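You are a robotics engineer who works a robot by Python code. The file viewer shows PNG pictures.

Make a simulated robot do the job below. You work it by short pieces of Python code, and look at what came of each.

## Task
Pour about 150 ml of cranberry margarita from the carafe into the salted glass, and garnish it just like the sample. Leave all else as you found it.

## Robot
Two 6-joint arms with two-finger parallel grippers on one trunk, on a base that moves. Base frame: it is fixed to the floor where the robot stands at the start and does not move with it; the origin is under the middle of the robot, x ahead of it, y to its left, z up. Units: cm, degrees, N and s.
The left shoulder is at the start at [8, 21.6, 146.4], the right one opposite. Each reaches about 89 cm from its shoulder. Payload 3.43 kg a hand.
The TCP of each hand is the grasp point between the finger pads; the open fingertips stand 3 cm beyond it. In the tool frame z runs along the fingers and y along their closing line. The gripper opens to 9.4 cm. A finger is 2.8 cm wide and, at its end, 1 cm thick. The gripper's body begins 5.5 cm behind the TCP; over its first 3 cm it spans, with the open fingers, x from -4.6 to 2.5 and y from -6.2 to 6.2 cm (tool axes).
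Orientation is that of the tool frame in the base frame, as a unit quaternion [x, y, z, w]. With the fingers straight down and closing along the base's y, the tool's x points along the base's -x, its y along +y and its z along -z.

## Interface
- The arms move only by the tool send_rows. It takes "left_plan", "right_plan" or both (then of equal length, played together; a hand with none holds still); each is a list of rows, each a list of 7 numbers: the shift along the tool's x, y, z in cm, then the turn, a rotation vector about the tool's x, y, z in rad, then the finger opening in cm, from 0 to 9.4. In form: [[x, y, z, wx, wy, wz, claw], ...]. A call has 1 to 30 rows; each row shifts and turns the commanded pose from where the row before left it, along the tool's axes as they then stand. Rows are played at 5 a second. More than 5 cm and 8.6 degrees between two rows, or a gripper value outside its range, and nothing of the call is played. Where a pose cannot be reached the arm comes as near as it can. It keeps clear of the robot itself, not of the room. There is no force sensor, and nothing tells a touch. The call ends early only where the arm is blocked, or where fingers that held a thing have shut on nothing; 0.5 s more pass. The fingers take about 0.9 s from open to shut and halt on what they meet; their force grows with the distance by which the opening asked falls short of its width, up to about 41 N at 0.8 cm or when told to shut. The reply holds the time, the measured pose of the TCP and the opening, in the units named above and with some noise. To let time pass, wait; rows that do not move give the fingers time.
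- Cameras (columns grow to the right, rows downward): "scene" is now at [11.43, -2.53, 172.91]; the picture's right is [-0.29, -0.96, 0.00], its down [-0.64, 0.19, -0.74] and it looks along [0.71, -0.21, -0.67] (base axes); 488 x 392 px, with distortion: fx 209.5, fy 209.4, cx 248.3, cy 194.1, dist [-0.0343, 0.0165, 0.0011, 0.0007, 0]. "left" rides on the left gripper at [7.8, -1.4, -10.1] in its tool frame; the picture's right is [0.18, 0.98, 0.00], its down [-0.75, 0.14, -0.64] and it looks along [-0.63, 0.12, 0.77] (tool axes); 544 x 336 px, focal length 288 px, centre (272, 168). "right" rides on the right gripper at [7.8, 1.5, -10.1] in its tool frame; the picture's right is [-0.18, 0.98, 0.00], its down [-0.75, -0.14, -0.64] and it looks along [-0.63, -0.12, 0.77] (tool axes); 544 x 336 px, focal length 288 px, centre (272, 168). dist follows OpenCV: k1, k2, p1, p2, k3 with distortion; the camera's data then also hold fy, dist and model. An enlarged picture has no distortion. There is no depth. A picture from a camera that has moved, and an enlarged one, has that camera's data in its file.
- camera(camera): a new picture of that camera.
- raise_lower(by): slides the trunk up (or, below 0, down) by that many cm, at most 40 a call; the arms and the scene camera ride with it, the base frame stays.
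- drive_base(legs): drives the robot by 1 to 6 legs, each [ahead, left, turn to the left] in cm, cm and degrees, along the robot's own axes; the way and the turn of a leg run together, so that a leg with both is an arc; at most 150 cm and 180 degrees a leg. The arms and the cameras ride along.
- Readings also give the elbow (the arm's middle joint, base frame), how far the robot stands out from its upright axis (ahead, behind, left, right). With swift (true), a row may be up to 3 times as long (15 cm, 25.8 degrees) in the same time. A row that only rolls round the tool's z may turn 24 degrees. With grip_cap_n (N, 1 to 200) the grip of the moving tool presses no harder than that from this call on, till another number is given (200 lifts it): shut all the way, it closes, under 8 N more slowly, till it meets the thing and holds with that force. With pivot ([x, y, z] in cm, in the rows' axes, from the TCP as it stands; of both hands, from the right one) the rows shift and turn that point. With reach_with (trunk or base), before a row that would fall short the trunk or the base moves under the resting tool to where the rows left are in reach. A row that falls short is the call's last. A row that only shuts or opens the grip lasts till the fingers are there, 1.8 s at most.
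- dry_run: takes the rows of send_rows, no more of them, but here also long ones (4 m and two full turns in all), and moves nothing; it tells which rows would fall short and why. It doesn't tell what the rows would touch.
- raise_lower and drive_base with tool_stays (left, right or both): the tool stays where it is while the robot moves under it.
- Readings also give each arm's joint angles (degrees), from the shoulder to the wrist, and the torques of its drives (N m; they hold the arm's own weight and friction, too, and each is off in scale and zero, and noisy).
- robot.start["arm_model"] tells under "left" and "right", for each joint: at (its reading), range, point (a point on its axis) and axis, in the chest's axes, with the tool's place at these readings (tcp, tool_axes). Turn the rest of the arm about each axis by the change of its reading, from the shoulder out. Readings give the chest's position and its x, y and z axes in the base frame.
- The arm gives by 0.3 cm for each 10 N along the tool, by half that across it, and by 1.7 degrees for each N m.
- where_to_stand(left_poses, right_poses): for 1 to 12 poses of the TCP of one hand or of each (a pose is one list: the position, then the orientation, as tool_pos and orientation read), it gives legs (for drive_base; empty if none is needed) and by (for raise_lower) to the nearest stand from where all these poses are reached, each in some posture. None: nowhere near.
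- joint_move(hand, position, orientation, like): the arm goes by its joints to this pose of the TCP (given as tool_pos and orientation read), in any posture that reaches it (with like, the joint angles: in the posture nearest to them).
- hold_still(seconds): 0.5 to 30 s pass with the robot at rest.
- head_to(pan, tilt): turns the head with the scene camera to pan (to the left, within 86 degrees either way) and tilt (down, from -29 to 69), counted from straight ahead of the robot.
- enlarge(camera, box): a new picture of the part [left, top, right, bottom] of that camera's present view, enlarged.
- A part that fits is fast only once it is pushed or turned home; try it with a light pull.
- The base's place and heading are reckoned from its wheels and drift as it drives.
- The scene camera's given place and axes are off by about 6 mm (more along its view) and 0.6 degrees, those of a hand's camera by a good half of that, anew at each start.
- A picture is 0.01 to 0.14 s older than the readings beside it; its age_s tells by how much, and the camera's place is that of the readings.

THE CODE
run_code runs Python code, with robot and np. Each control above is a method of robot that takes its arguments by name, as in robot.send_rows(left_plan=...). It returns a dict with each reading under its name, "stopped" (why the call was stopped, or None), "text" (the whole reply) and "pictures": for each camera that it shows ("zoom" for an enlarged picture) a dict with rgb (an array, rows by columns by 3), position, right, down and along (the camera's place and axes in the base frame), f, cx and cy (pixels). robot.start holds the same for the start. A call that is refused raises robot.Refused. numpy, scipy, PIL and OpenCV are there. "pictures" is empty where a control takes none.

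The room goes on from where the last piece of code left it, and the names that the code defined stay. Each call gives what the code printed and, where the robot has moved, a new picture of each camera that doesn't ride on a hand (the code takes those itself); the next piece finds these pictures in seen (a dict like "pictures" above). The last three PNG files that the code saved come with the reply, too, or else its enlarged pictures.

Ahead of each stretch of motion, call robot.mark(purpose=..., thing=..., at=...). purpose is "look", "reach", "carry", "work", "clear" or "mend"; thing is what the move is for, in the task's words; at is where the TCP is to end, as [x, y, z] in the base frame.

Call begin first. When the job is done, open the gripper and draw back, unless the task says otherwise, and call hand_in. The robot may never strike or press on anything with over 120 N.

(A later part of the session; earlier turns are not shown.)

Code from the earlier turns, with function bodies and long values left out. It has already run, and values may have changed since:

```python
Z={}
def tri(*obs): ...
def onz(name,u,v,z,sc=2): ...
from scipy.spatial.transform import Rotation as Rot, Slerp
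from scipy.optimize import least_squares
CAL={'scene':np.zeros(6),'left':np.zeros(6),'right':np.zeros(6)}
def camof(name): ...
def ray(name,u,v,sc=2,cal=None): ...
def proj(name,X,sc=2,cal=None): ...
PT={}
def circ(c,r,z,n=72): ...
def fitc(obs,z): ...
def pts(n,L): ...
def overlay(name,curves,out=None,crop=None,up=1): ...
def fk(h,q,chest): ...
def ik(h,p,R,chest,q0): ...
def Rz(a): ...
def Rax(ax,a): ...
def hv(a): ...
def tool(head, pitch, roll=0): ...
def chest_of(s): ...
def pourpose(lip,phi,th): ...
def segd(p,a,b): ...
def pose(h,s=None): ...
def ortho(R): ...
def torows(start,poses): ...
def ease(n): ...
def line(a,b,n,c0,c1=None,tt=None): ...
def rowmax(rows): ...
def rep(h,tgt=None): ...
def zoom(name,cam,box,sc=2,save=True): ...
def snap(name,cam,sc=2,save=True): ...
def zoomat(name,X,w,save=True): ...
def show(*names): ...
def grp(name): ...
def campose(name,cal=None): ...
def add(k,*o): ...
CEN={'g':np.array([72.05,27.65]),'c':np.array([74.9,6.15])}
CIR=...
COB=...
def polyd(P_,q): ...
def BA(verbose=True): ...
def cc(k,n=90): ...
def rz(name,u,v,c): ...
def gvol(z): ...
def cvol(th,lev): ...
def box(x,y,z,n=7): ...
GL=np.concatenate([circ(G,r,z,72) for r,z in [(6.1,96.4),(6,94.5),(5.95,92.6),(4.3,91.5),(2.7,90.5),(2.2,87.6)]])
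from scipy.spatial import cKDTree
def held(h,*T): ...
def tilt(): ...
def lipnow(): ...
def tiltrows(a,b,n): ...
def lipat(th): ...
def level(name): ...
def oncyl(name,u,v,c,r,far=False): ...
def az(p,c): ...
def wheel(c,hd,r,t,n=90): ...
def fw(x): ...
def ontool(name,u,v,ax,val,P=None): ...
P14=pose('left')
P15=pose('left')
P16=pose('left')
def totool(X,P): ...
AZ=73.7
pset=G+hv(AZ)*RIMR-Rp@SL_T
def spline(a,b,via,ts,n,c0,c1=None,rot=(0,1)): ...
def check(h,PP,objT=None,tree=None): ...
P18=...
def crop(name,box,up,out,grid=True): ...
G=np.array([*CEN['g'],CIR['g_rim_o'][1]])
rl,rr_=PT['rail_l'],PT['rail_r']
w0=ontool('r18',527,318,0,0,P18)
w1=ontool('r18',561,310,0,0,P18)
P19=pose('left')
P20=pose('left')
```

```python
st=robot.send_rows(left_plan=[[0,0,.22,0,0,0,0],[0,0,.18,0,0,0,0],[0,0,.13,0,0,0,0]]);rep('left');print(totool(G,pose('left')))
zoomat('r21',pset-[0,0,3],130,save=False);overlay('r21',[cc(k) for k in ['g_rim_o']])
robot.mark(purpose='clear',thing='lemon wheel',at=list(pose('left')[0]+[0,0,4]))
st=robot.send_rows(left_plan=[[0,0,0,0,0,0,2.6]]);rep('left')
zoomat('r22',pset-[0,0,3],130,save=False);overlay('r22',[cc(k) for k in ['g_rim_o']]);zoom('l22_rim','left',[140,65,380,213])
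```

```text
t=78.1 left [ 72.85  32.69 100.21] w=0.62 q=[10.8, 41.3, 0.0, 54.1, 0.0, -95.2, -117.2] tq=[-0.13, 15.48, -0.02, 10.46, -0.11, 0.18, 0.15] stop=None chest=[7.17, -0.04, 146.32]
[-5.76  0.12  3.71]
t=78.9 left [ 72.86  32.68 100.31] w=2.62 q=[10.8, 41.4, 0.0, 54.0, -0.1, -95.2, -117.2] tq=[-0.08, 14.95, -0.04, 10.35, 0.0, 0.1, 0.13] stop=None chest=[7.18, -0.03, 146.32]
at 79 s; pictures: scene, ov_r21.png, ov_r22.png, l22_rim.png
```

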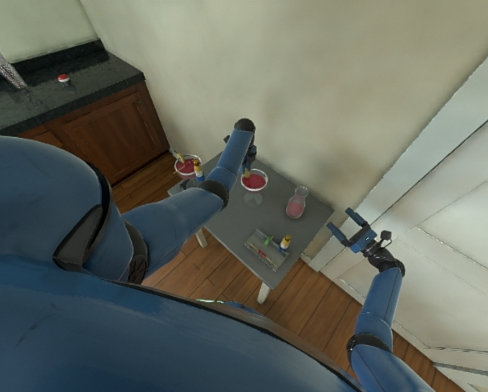

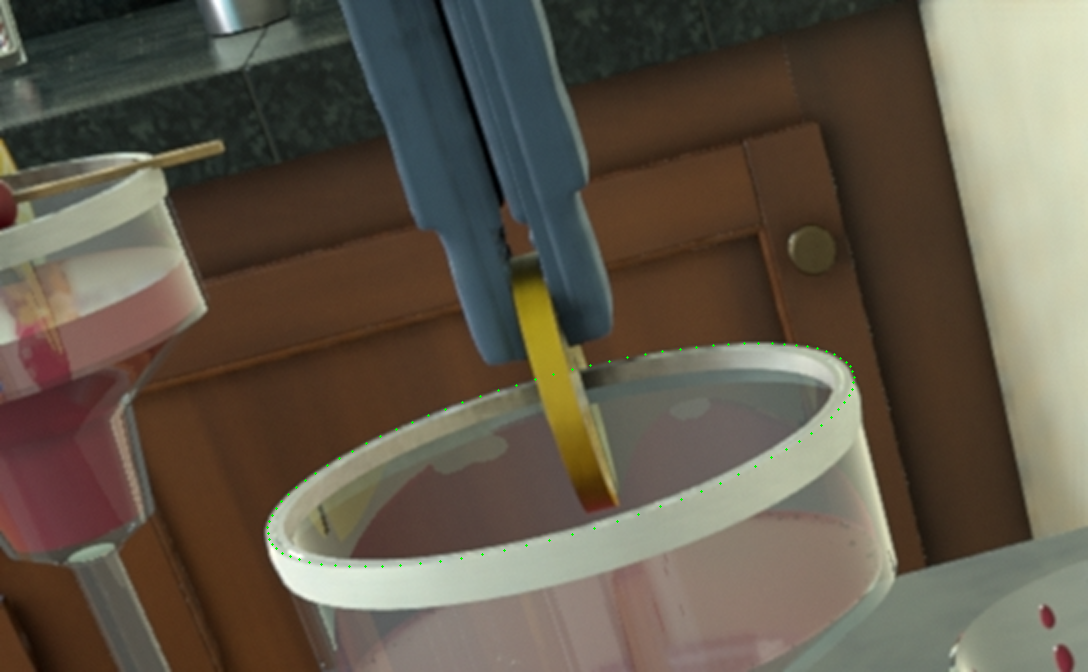

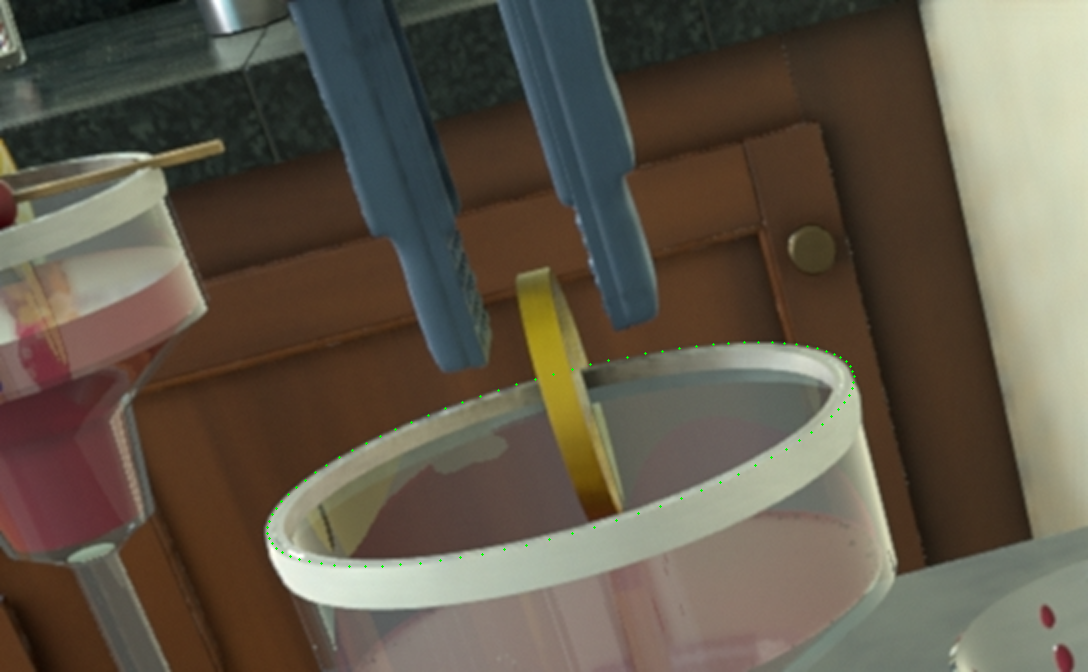

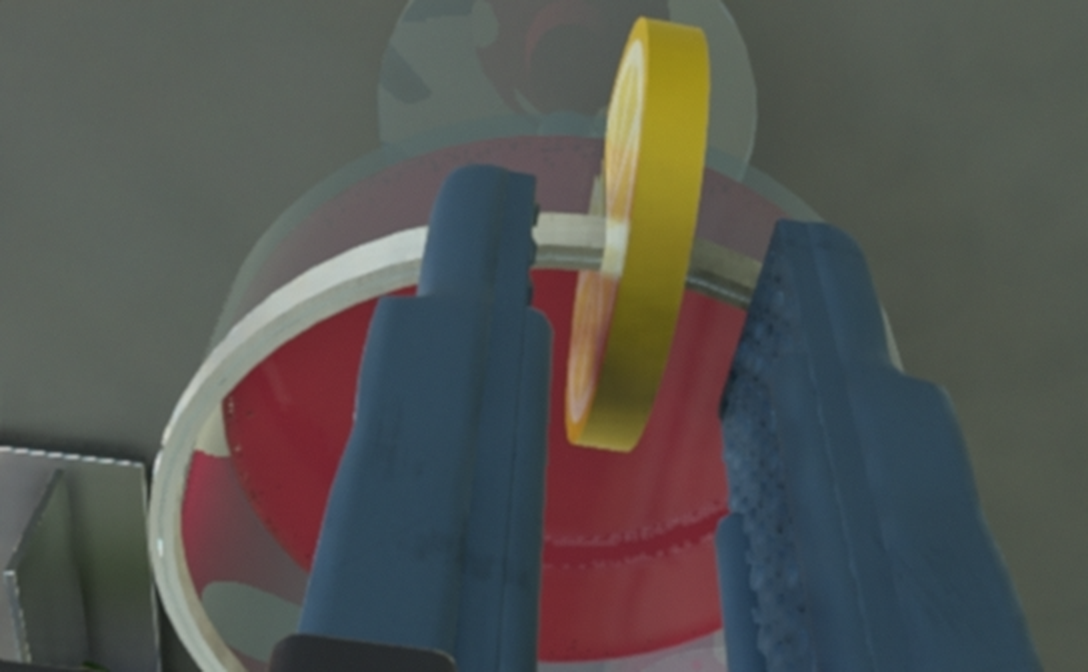

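```python
RH=np.degrees(np.arctan2(*(rl-rr_)[1::-1]));U_=hv(RH-90);V_=hv(RH);TF=np.stack([U_,V_,[0,0,1]],1)
def rail(X): return (X-rr_)@TF
HK={'top_nr':[('l14_bottle',322,130),('l15_rail',131,168),('r0_bottle',787,119)],
'top_nl':[('l14_bottle',416,142),('l15_rail',230,177),('r0_bottle',876,126)],
'top_fl':[('l14_bottle',427,205),('l15_rail',243,237),('r0_bottle',843,178)],
'top_fr':[('l14_bottle',335,191),('l15_rail',146,224),('r0_bottle',759,172)],
'tong_r':[('l14_bottle',407,65),('l15_rail',232,96),('r0_bottle',724,43)],
'tong_l':[('l14_bottle',471,75),('l15_rail',292,105),('r0_bottle',777,42)]}
HKP={}
for k,o in HK.items():
    X,e=tri(*o);HKP[k]=X;print(k,rail(X),e)
print('cap',rail(PT['cap']))
SIL=[('l14_bottle',[(300,243),(215,322),(505,358),(425,470)]),('l15_rail',[(120,268),(20,362),(320,382),(235,500)]),('r0_bottle',[(640,320),(725,425),(850,210),(940,300)]),('s4_tray',[(662,340),(645,385),(755,367),(737,410)]),('s15_lemon',[(771,495),(753,540),(864,520),(845,565)])]
def fb(x):
    d=TF@np.array([x[0],x[1],1]);d/=np.linalg.norm(d);r=[]
    for n,L in SIL:
        for u,v in L:
            o,e=ray(n,u,v);m=np.cross(d,e);m/=np.linalg.norm(m);r.append(abs((PT['cap']-o)@m)-x[2])
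    return r
s=least_squares(fb,[0.05,0,1.7]);BAX=TF@np.array([s.x[0],s.x[1],1]);BAX/=np.linalg.norm(BAX);print(np.degrees(s.x[:2]),s.x[2],s.fun)
zoomat('s22_bottle',PT['cap']-[0,0,6],50)
```

```text
top_nr [-0.26  2.25  0.24] [0.01 0.05 0.06]
top_nl [-0.35  3.7   0.3 ] [0.04 0.05 0.03]
top_fl [0.64 3.7  0.32] [0.03 0.03 0.02]
top_fr [0.67 2.26 0.3 ] [0.02 0.05 0.06]
tong_r [-0.53  2.49 -2.3 ] [0.01 0.05 0.05]
tong_l [-0.55  3.48 -2.35] [0.02 0.06 0.07]
cap [2.97 2.99 7.69]
[3.14 0.17] 1.6366061343192093 [ 0.    0.    0.03  0.01 -0.02 -0.06  0.08  0.07 -0.05  0.    0.15  0.06
 -0.04 -0.1  -0.01  0.09 -0.05 -0.08 -0.1   0.  ]
at 79 s; pictures: s22_bottle.png
```

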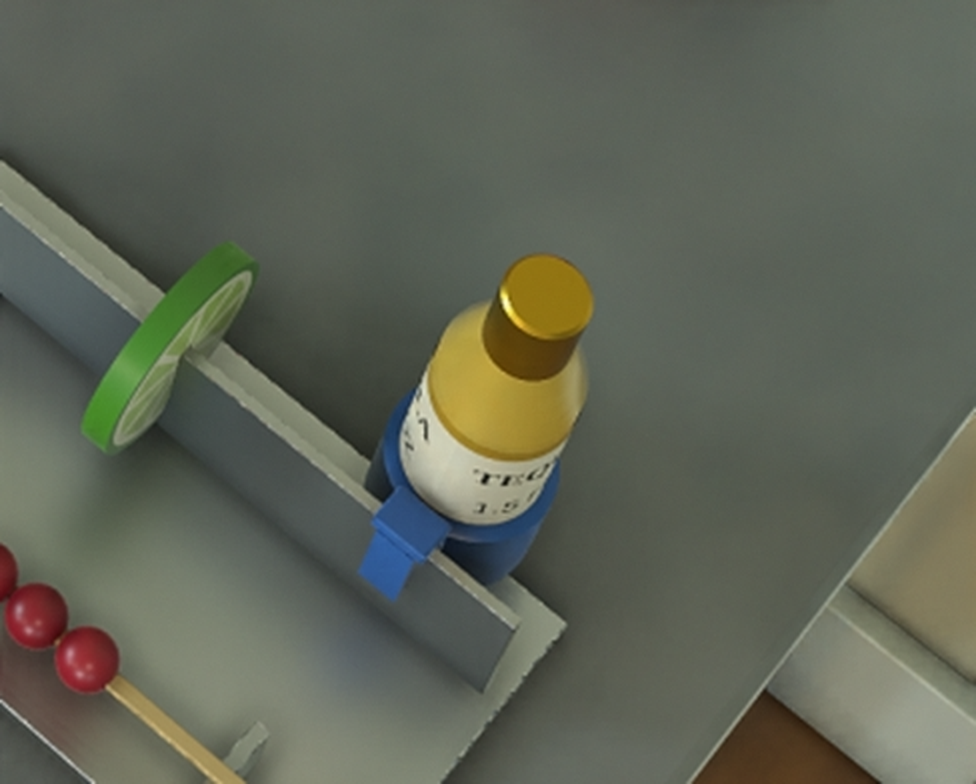

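```python
FO=np.array([-0.08,0.13,0])
Rb=tool(RH-90,93.1);pb=PT['cap']-BAX*4.3-Rb@FO;pre=(pb+BAX*8.4,Rb)
robot.mark(purpose='reach',thing='mini tequila bottle with its clip',at=list(pb))
a=pose('left');up=(a[0]+[0,0,3.2],a[1])
PP=line(a,up,4,2.6,tt=[.15,.42,.72,1])+spline(up,pre,[[68.5,27,104],[59,12,100.5]],[.23,.72],17,2.6,5.6)
TIP=box((-1.4,1.4),(-3.5,3.5),(1,3))
GT2=cKDTree(np.concatenate([GL,*wheel(G+hv(AZ)*5.8-[0,0,.4],AZ+90,2.7,.7)]))
ok=check('left',PP[3:],TIP,GT2);lr=torows(a,PP);d=robot.dry_run(left_plan=lr)['text'];print(rowmax(lr),d)
if ok and 'every row' in d:
    st=robot.send_rows(left_plan=lr);rep('left',pre);P23=pose('left')
    snap('L23','left');zoomat('s23',G,80);zoom('l23_b','left',[130,10,410,183])
```

```text
J6 [-101. -102. -104. -105. -108. -109. -111. -113. -113. -114. -114. -114.
 -113. -112. -111. -110. -109. -109.] err 0.0 clear [ 1.7  1.8  2.   2.3  2.9  3.9  4.5  4.1  3.7  4.5  6.6  9.1 11.6 13.8
 15.8 17.5 18.9 19.9]
(np.float64(2.98), np.float64(7.14)) every row is in reach
t=83.6 left [54.12  3.09 96.62] w=5.44 q=[-25.3, 14.3, 0.0, 91.2, 0.6, -108.6, 10.8] tq=[-0.23, 10.02, 0.02, 9.79, 0.19, 0.1, 0.11] stop=None chest=[7.15, -0.04, 146.32] err=[-0.08  0.03 -0.09] [-0.04  0.02  0.13]
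at 84 s; pictures: scene, L23.png, s23.png, l23_b.png
```

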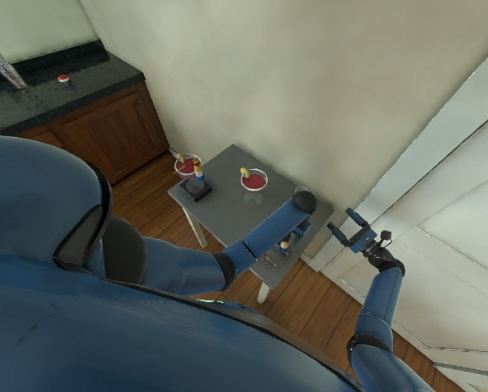

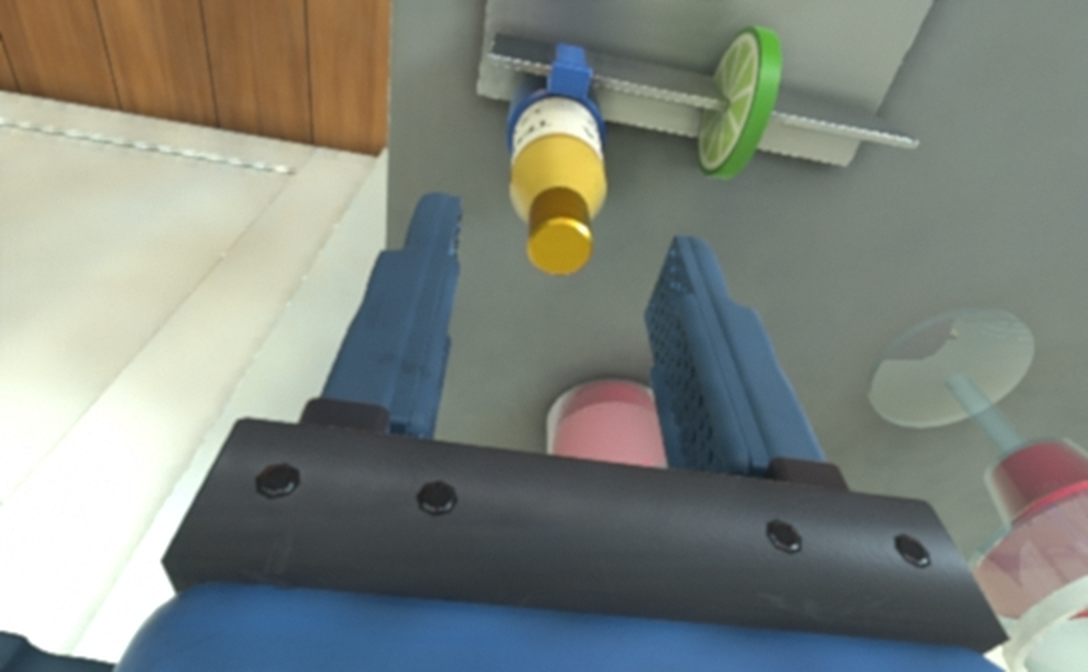

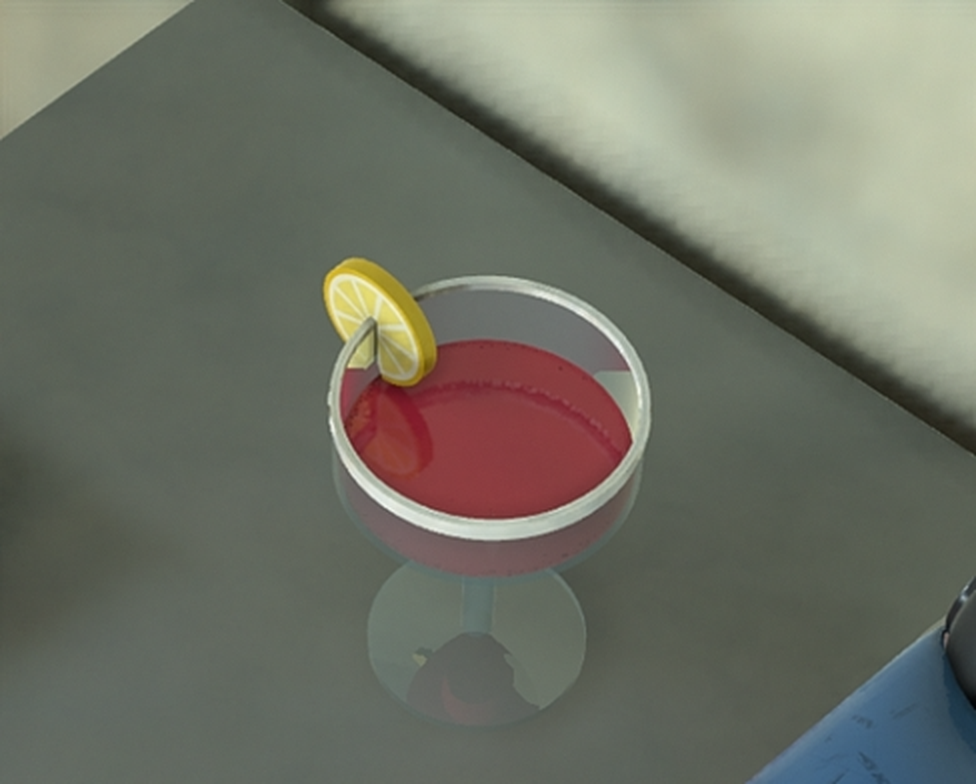

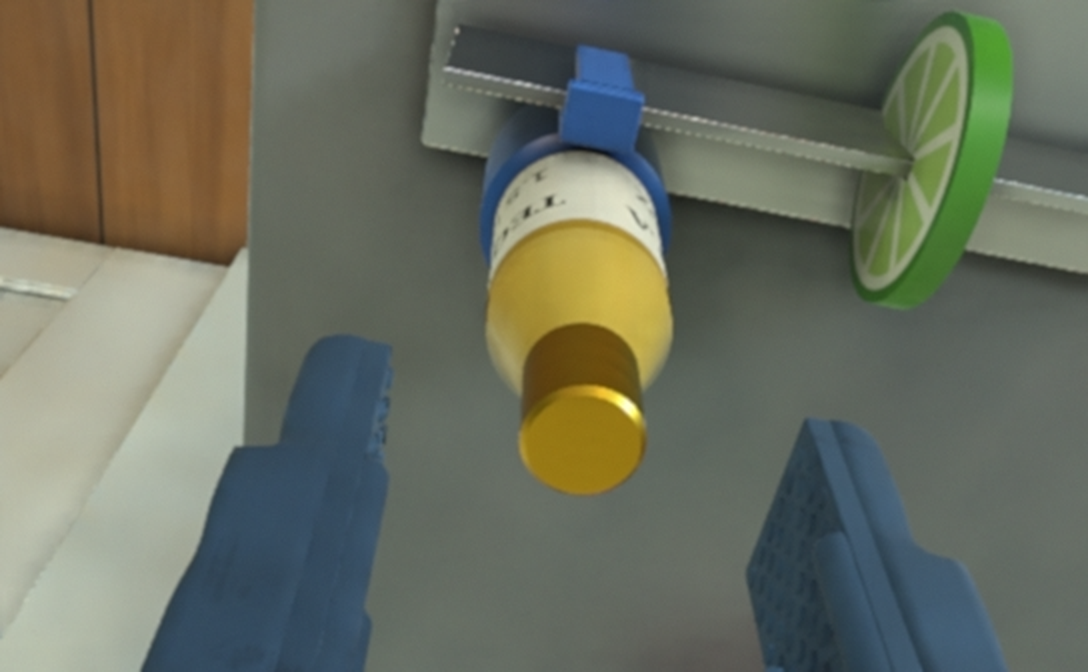

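```python
c_t=totool(onz('l23_b',582,443,PT['cap'][2]),P23);print('cap in tool',c_t,'tips',[ontool('l23_b',u,v,2,3.0,P23) for u,v in [(391,347),(807,419),(747,572)]])
ty=np.mean([ontool('l23_b',u,v,2,3.0,P23)[1] for u,v in [(391,347),(807,419)]])
sh=np.array([c_t[0]+.1,c_t[1]-ty,8.25]);print(sh)
assert abs(sh[:2]).max()<.5
robot.mark(purpose='reach',thing='mini tequila bottle with its clip',at=list(P23[0]+P23[1]@sh))
a=P23;b=(a[0]+a[1]@sh,a[1]);st=robot.send_rows(left_plan=torows(a,line(a,b,9,5.4,4.6)));rep('left',b)
LZ2=[130,40,430,225];zoom('l24_b','left',LZ2)
st=robot.send_rows(left_plan=[[0,0,0,0,0,0,0]],grip_cap_n=12);rep('left',b);P25=pose('left')
zoom('l25_b','left',LZ2);zoomat('s25_bottle',PT['cap']-[0,0,6],60)
```

```text
cap in tool [-0.29  0.22  4.  ] tips [array([ 1.26, -2.64,  3.  ]), array([1.24, 3.  , 3.  ]), array([-1.44,  2.97,  3.  ])]
[-0.19  0.04  8.25]
t=85.9 left [53.8   3.26 88.58] w=4.53 q=[-25.0, 13.5, 0.0, 78.0, 0.9, -94.4, 10.3] tq=[-0.47, 8.94, 0.16, 10.26, 0.04, 0.06, 0.15] stop=None chest=[7.17, -0.05, 146.32] err=[-0.08  0.07  0.21] [-0.33  0.16 -0.23]
t=87.5 left [53.85  3.25 88.6 ] w=3.14 q=[-25.2, 13.5, 0.0, 78.0, 0.7, -94.4, 10.4] tq=[0.41, 10.04, 0.05, 10.33, 0.08, 0.04, 0.11] stop=None chest=[7.17, -0.05, 146.32] err=[-0.03  0.06  0.23] [-0.13 -0.1  -0.11]
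at 88 s; pictures: scene, l24_b.png, l25_b.png, s25_bottle.png
```

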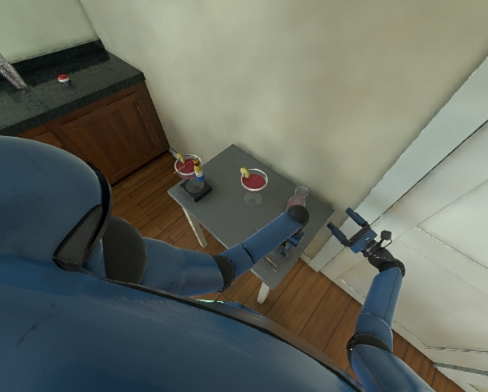

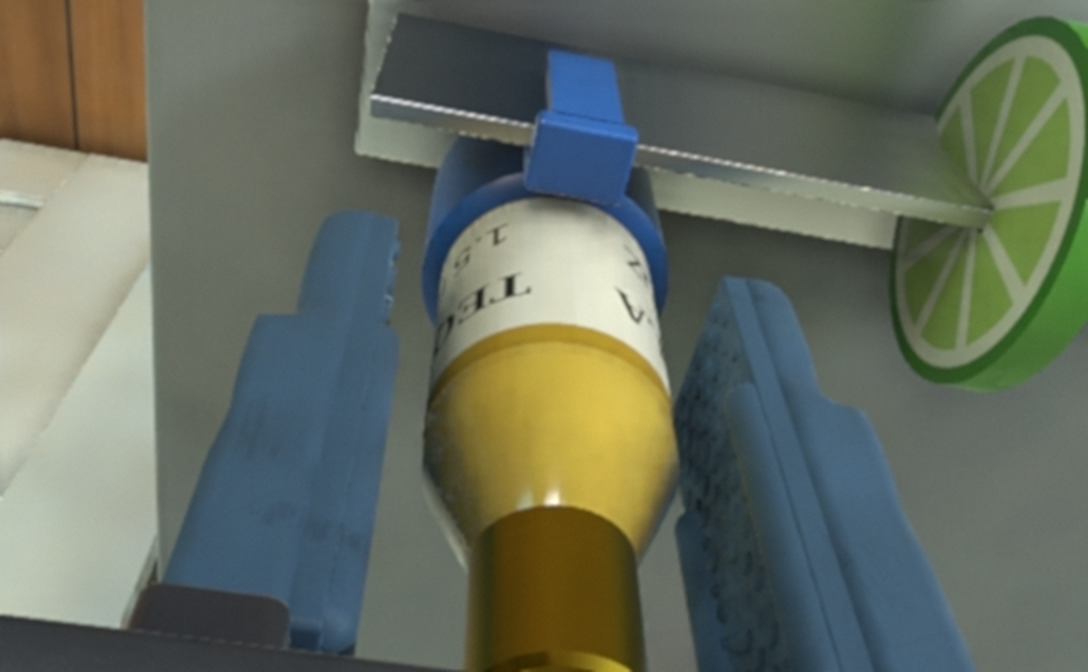

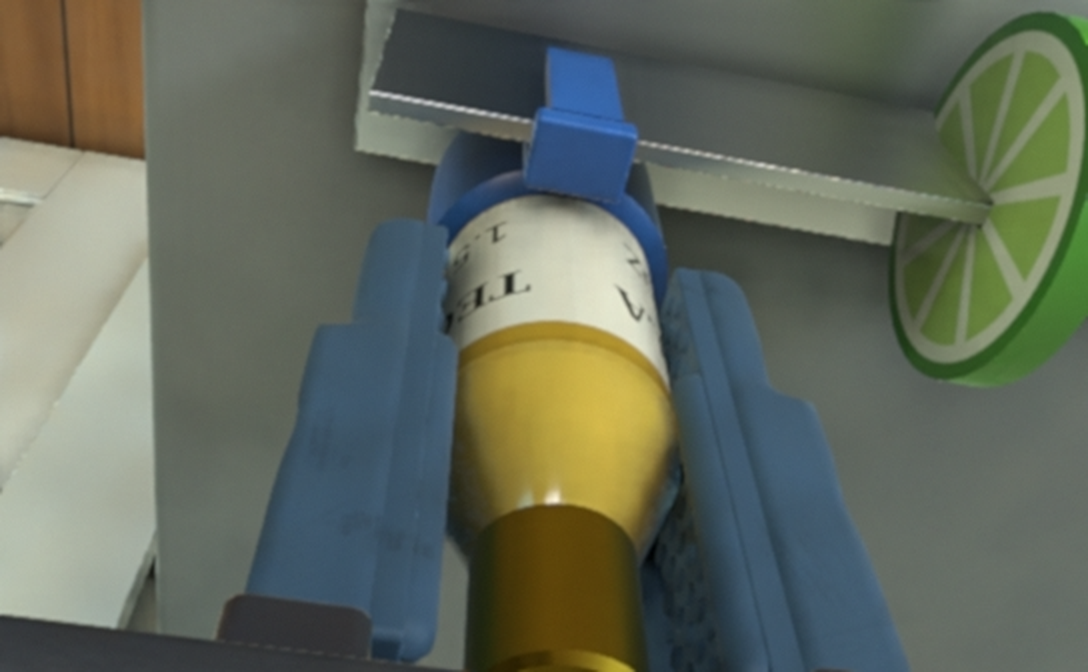

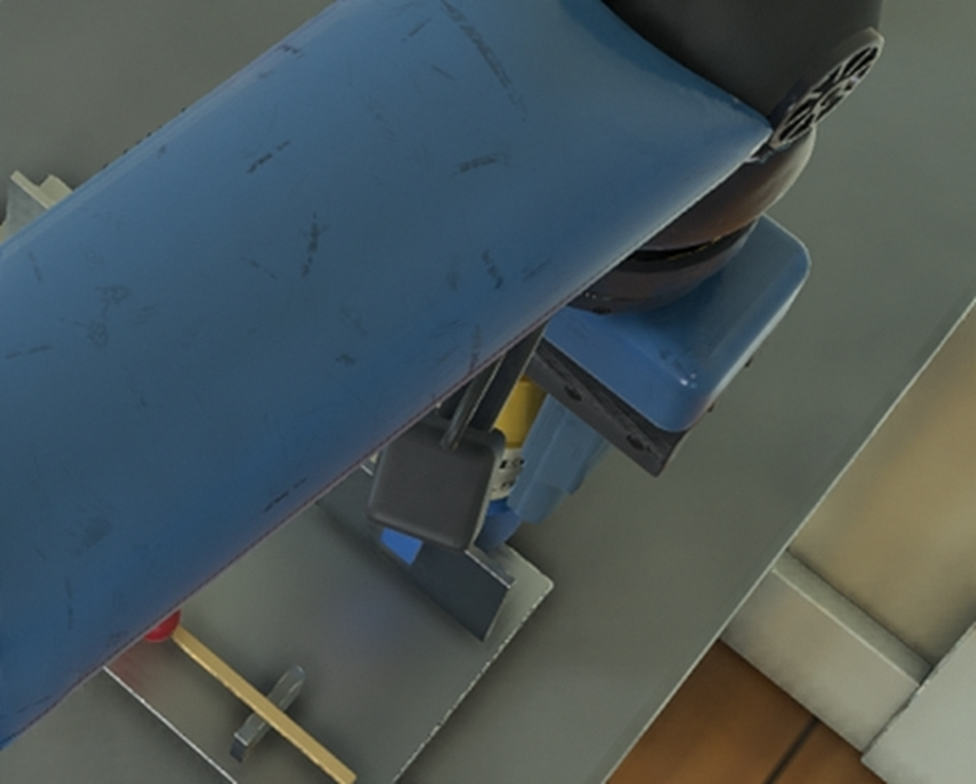

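```python
print('rail in tool',[totool(onz('l25_b',u,v,rl[2]),P25) for u,v in [(369,101),(528,128),(640,151),(985,214)]],totool(rr_,P25))
HK_T={k:totool(v,P25) for k,v in HKP.items()};print(HK_T,totool(PT['cap'],P25))
print([ontool('l25_b',u,v,2,HK_T['tong_r'][2],P25) for u,v in [(548,47),(611,57)]],[ontool('l25_b',u,v,2,HK_T['top_nl'][2],P25) for u,v in [(536,118),(636,136),(622,203),(524,188)]])
robot.mark(purpose='carry',thing='mini tequila bottle with its clip',at=list(G-hv(AZ)*8.25+[0,0,3.8]))
a=P25;d=(BAX+[0,0,1])/2;b=(a[0]+d*5.2,a[1]);st=robot.send_rows(left_plan=torows(a,line(a,b,8,0)));rep('left',b)
P26=pose('left');zoom('l26_b','left',LZ2);zoomat('s26_bottle',PT['cap']-[0,0,4],60);snap('R26','right')
```

```text
rail in tool [array([ 2.4 , -2.8 ,  3.82]), array([ 2.43, -0.57,  3.82]), array([2.4 , 1.05, 3.81]), array([2.4, 6.3, 3.8])] [ 2.54 -2.95  3.82]
{'top_nr': array([ 2.81, -0.7 ,  3.59]), 'top_nl': array([2.9 , 0.75, 3.54]), 'top_fl': array([1.92, 0.75, 3.46]), 'top_fr': array([ 1.89, -0.7 ,  3.48]), 'tong_r': array([ 2.95, -0.46,  6.14]), 'tong_l': array([2.97, 0.53, 6.19])} [-0.03  0.01 -4.02]
[array([ 2.82, -0.32,  6.14]), array([2.85, 0.67, 6.14])] [array([ 2.7 , -0.52,  3.54]), array([2.71, 0.89, 3.54]), array([1.7 , 0.95, 3.54]), array([ 1.67, -0.48,  3.54])]
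t=89.4 left [53.93  3.04 93.94] w=3.14 q=[-25.2, 13.4, 0.0, 87.3, 0.7, -103.5, 10.6] tq=[0.29, 9.99, -0.02, 9.97, 0.05, 0.0, 0.09] stop=None chest=[7.18, -0.05, 146.32] err=[-0.06 -0.18  0.14] [-0.02 -0.11 -0.11]
at 89 s; pictures: scene, l26_b.png, s26_bottle.png, R26.png
```

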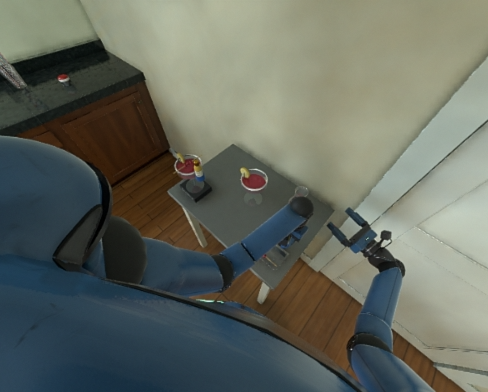

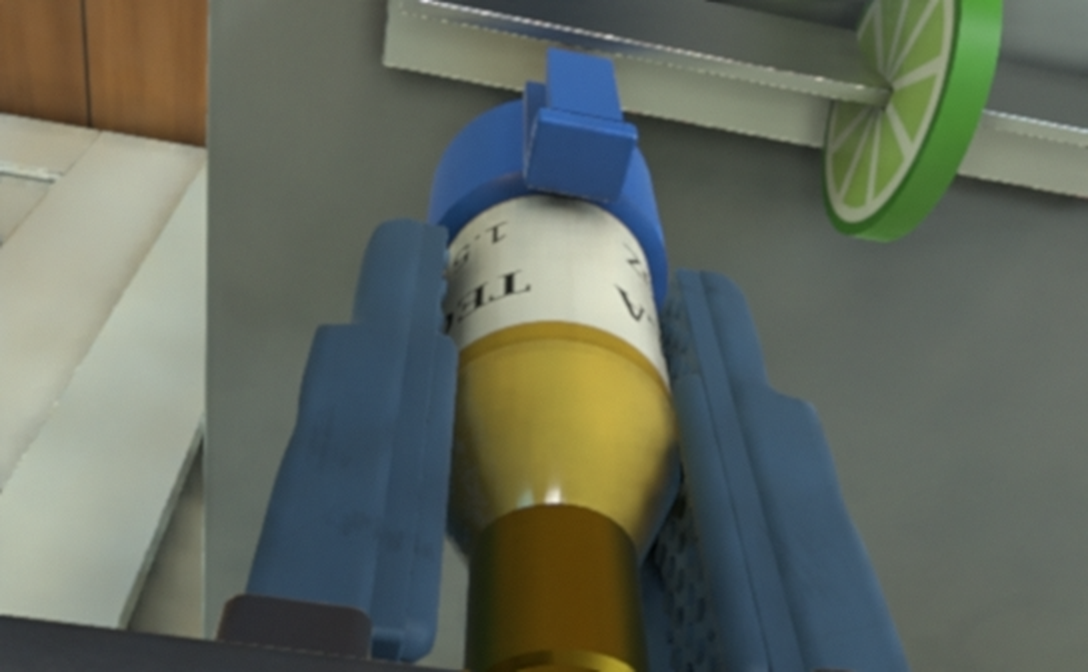

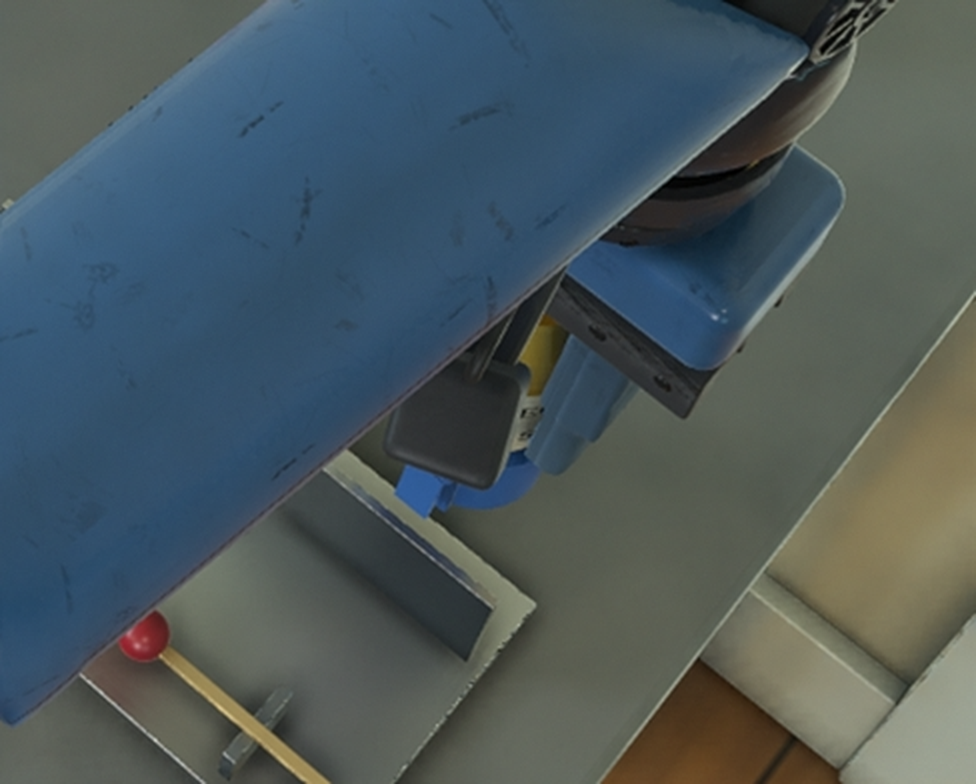

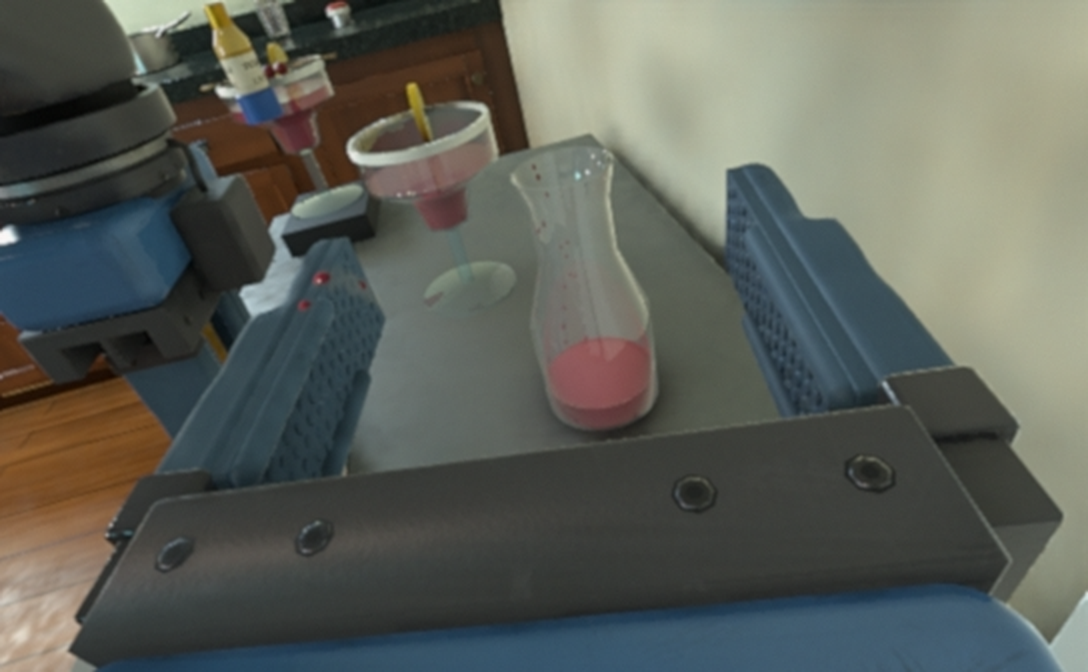

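```python
print('back plate corner',[ontool('l26_b',526,83,2,z,P26) for z in [6.5,7,7.5]],totool(tri(('l26_b',526,83),('s26_bottle',441,510))[0],P26),totool(tri(('l26_b',548,47),('s26_bottle',427,517))[0],P26))
Rp=tool(AZ-180,90);GAP_T=np.array([2.38,0.1,3.82])
pset=G-hv(AZ)*5.81-Rp@GAP_T;pre=(pset+[0,0,4.7]-hv(AZ)*0.15,Rp)
BOT_T=np.concatenate([circ([0,0],1.95,z,24) for z in [5,6.3,7.6]]+[box((2,2.9),(-.7,.7),(3.5,6.2),3)])
a=pose('left');PP=spline(a,pre,[[61,10.5,101.6]],[.52],17,0)
ok=check('left',PP,BOT_T,GT2);lr=torows(a,PP);d=robot.dry_run(left_plan=lr)['text'];print(rowmax(lr),d)
if ok and 'every row' in d:
    st=robot.send_rows(left_plan=lr);rep('left',pre);P27=pose('left')
    zoom('l27_b','left',[120,0,460,210]);zoomat('s27',pset-[0,0,2],60);zoomat('r27',pset-[0,0,2],130)
```

```text
back plate corner [array([ 2.45, -0.52,  6.5 ]), array([ 2.27, -0.48,  7.  ]), array([ 2.09, -0.45,  7.5 ])] [ 2.46 -0.48  6.53] [ 3.49 -0.42  5.17]
J6 [-104. -105. -107. -108. -109. -110. -111. -112. -113. -113. -113. -113.
 -112. -112. -111. -111. -110.] err 0.0 clear [21.8 21.  20.  18.9 17.6 16.2 14.6 13.  11.2  9.2  7.2  5.4  3.9  2.8
  2.1  1.4  1.1]
(np.float64(1.92), np.float64(7.14)) every row is in reach
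t=93.3 left [ 69.09  19.15 104.83] w=3.14 q=[-2.6, 33.2, 0.0, 76.6, -0.1, -110.1, -103.9] tq=[0.39, 14.2, 0.05, 9.87, -0.11, 0.16, 0.09] stop=None chest=[7.19, -0.04, 146.32] err=[ 0.17 -0.   -0.18] [ 0.05  0.32 -0.12]
at 93 s; pictures: scene, l27_b.png, s27.png, r27.png
```

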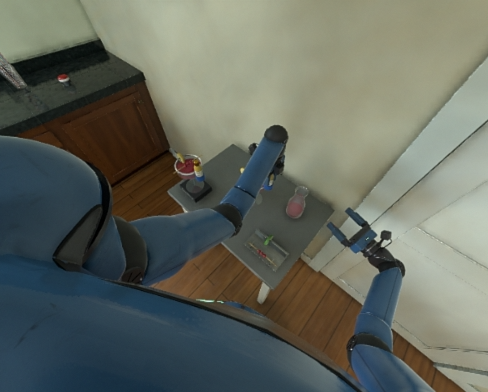

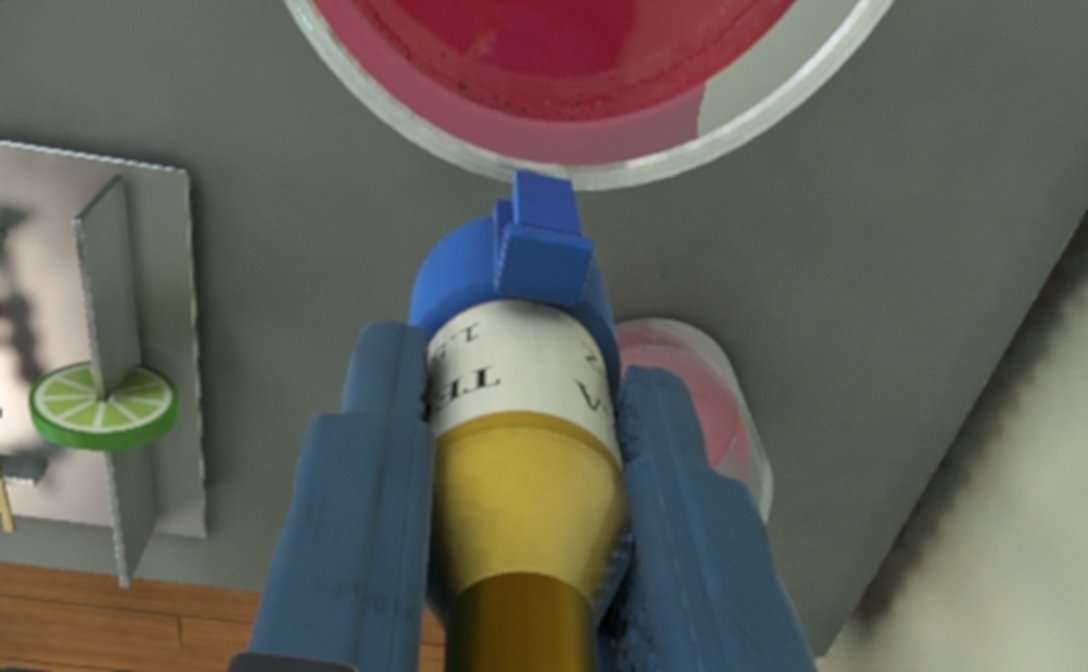

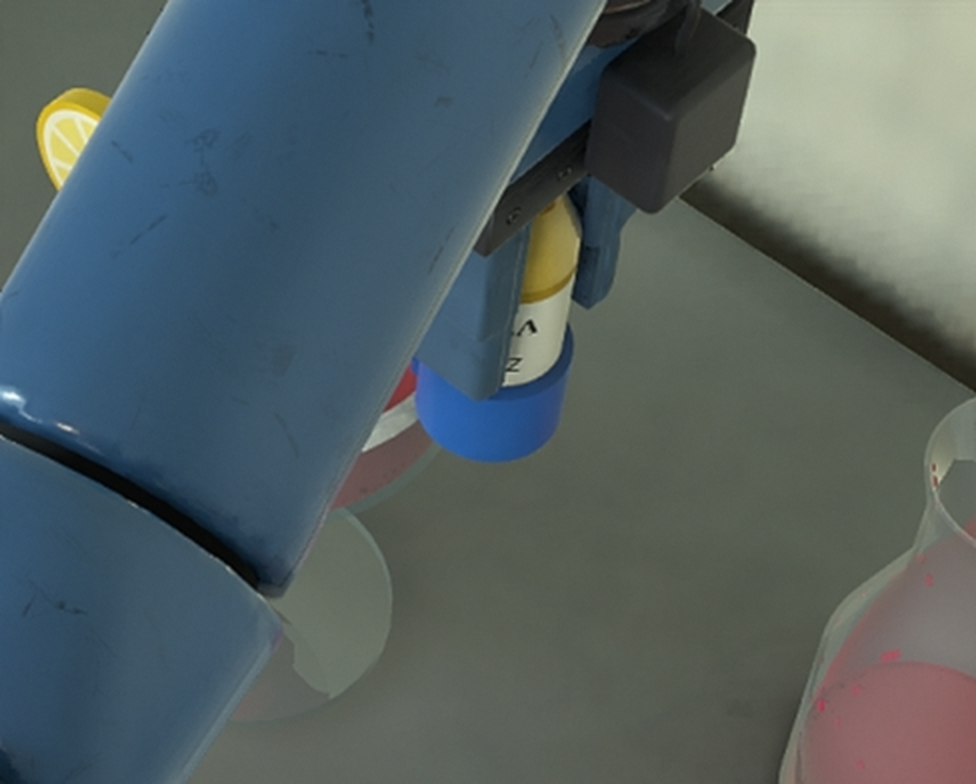

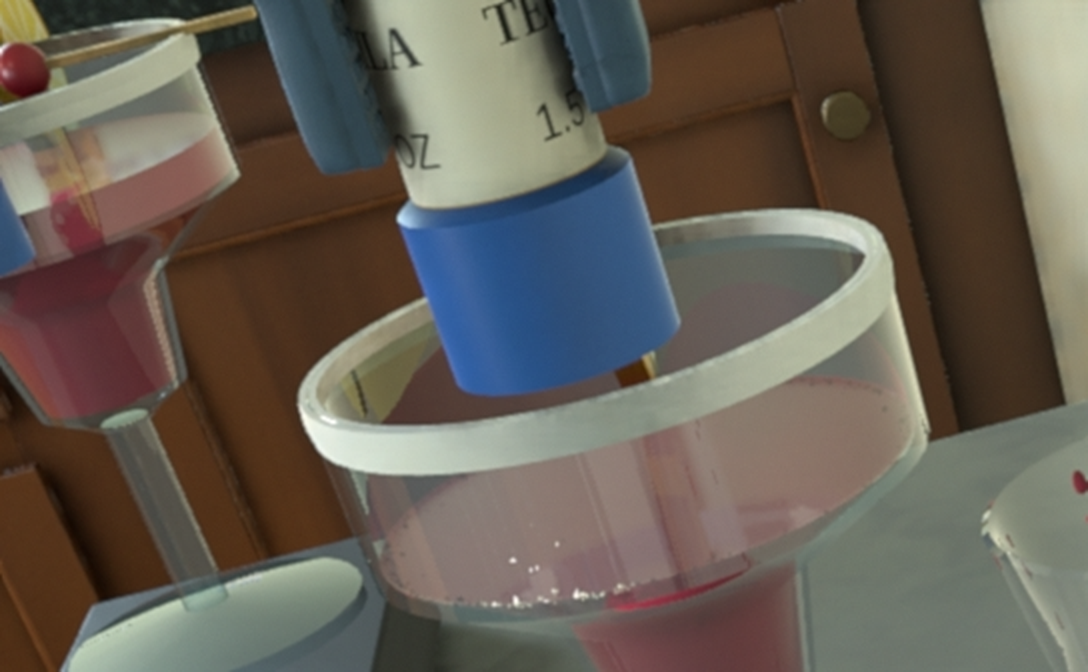

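```python
def fitrim(name,L,P,r):
    X=np.array([totool(onz(name,u,v,G[2]),P) for u,v in L])
    s=least_squares(lambda p:np.linalg.norm(X[:,:2]-p[:2],axis=1)-p[2],[8,0,6]);s2=least_squares(lambda p:np.linalg.norm(X[:,:2]-p,axis=1)-r,[8,0]);return s.x,s2.x,X[:,2].mean()
print('rim outer',fitrim('l27_b',[(285,2),(400,133),(480,174),(600,190),(700,169),(800,109),(892,2)],P27,6.05),'by readings',totool(G,P27))
print('cup bottom corners',ontool('r27',457,383,0,0,P27),ontool('r27',681,320,0,0,P27),'top',ontool('r27',397,218,0,0,P27),ontool('r27',631,156,0,0,P27),'tip',ontool('r27',345,172,0,-1.3,P27))
def tc(x,y,r,z,P): return circ([x,y],r,z,60)@P[1].T+P[0]
overlay('l27_b',[tc(-.15,.17,1.9,7.5,P27),tc(-.15,.17,1.9,4.6,P27),tc(-.15,.17,1.6,1,P27),cc('g_rim_o'),cc('g_rim_i')],crop=[350,100,750,480],up=2)
overlay('s27',[tc(0,0,1.9,7.5,P27),tc(0,0,1.9,4.6,P27),cc('g_rim_o'),cc('g_foot')],crop=[250,250,700,720],up=2)
```

```text
rim outer (array([8.3 , 0.14, 6.02]), array([8.33, 0.13]), np.float64(8.327900445810469)) by readings [ 8.3  -0.04  8.33]
cup bottom corners [ 0.   -1.84  6.84] [0.   2.1  6.72] top [ 0.   -1.85  4.1 ] [0.   2.09 4.04] tip [-1.3  -2.17  3.01]
at 93 s; pictures: ov_l27_b.png, ov_s27.png
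```

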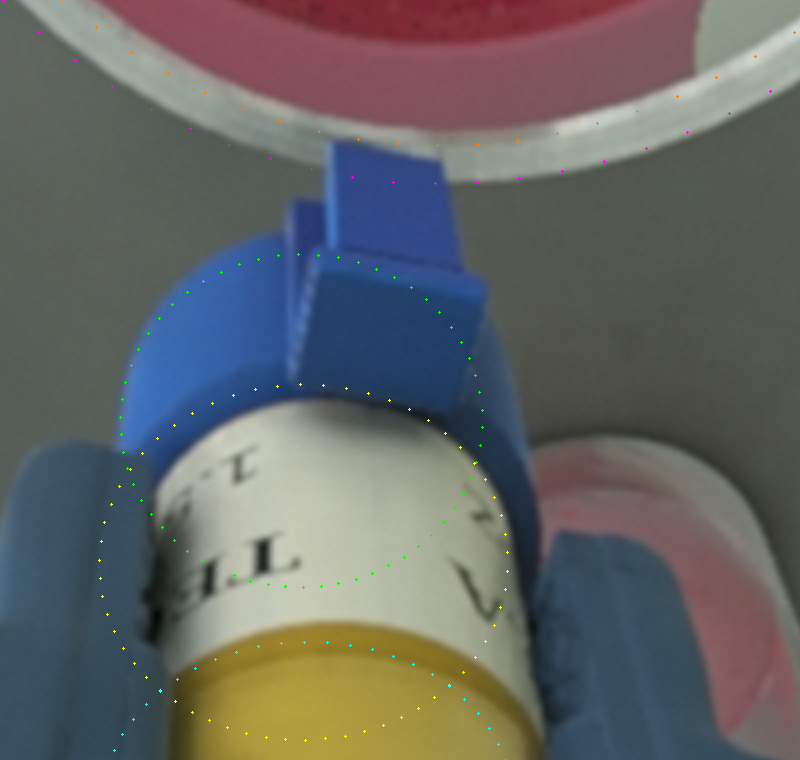

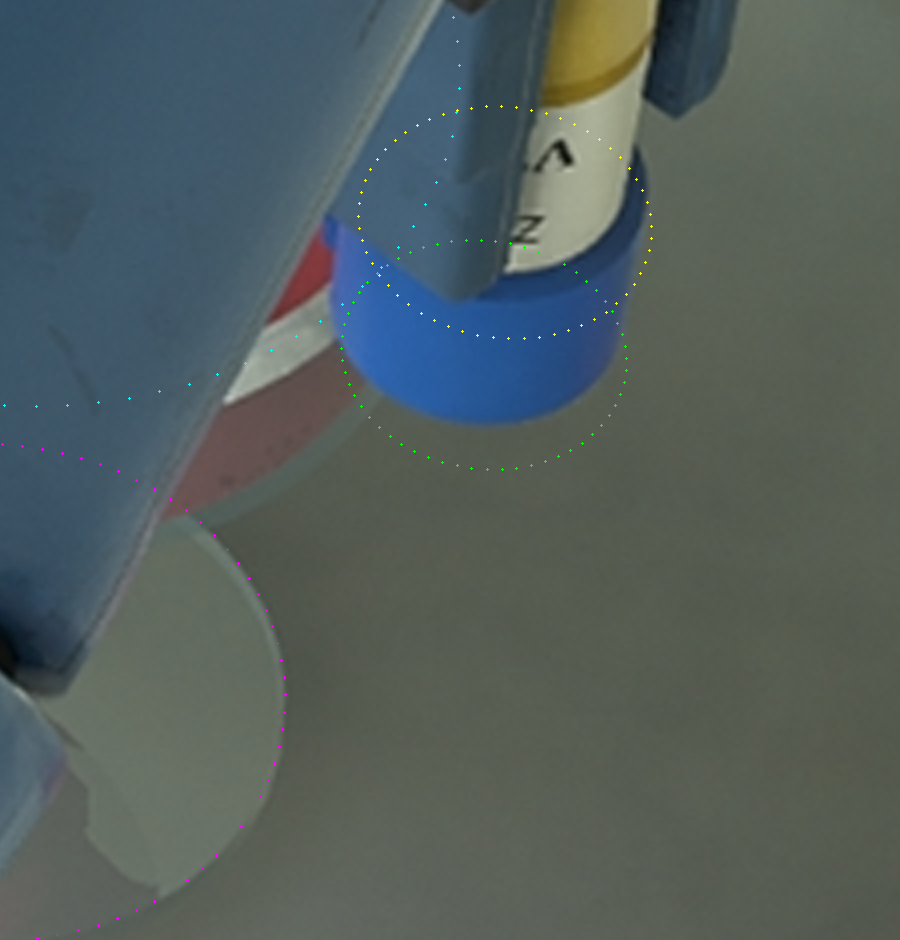

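```python
def rawcam(n): p=Z[n];return np.array(p['position']),ortho(np.stack([p['right'],p['down'],p['along']],1))
for n,P_ in [('L14',P14),('l15_lemon',P15),('l16_lemon',P16),('l18_rim',P18),('l23_b',P23),('l25_b',P25),('l26_b',P26),('l27_b',P27)]:
    o,R=rawcam(n);print(n,totool(o,P_),Rot.from_matrix(P_[1].T@R).as_euler('xyz',degrees=True))
o,R=rawcam('l25_b');MT=(totool(o,P25),P25[1].T@R)
def toolfrom(n):
    o,R=rawcam(n);Rt=R@MT[1].T;return o-Rt@MT[0],Rt
zoom('l28_b','left',[120,0,460,210]);zoomat('s28',pset-[0,0,2],60,save=False);zoomat('r28',pset-[0,0,2],130)
P28=toolfrom('l28_b');print(P28[0],P27[0],totool(G,P28))
overlay('l28_b',[tc(-.1,.17,1.97,6.78,P28),tc(-.1,.17,1.97,4.07,P28),tc(-.1,.17,1.6,1,P28),cc('g_rim_o'),cc('g_rim_i')],crop=[350,100,750,480],up=2)
```

```text
L14 [  7.62  -1.41 -10.25] [-39.88  -0.07  79.44]
l15_lemon [  7.6   -1.44 -10.1 ] [-39.72  -0.04  79.23]
l16_lemon [  7.61  -1.44 -10.1 ] [-39.81  -0.05  79.22]
l18_rim [  7.79  -1.31 -10.05] [-39.82   0.03  79.48]
l23_b [  7.59  -1.43 -10.15] [-39.86   0.08  79.47]
l25_b [  7.48  -1.41 -10.26] [-39.83   0.01  79.46]
l26_b [ 7.74 -1.41 -9.96] [-39.87   0.03  79.33]
l27_b [  7.96  -1.34 -10.21] [-39.9   -0.01  79.36]
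[ 69.3   19.58 104.79] [ 69.09  19.15 104.83] [ 7.84 -0.1   8.28]
at 93 s; pictures: l28_b.png, r28.png, ov_l28_b.png
```

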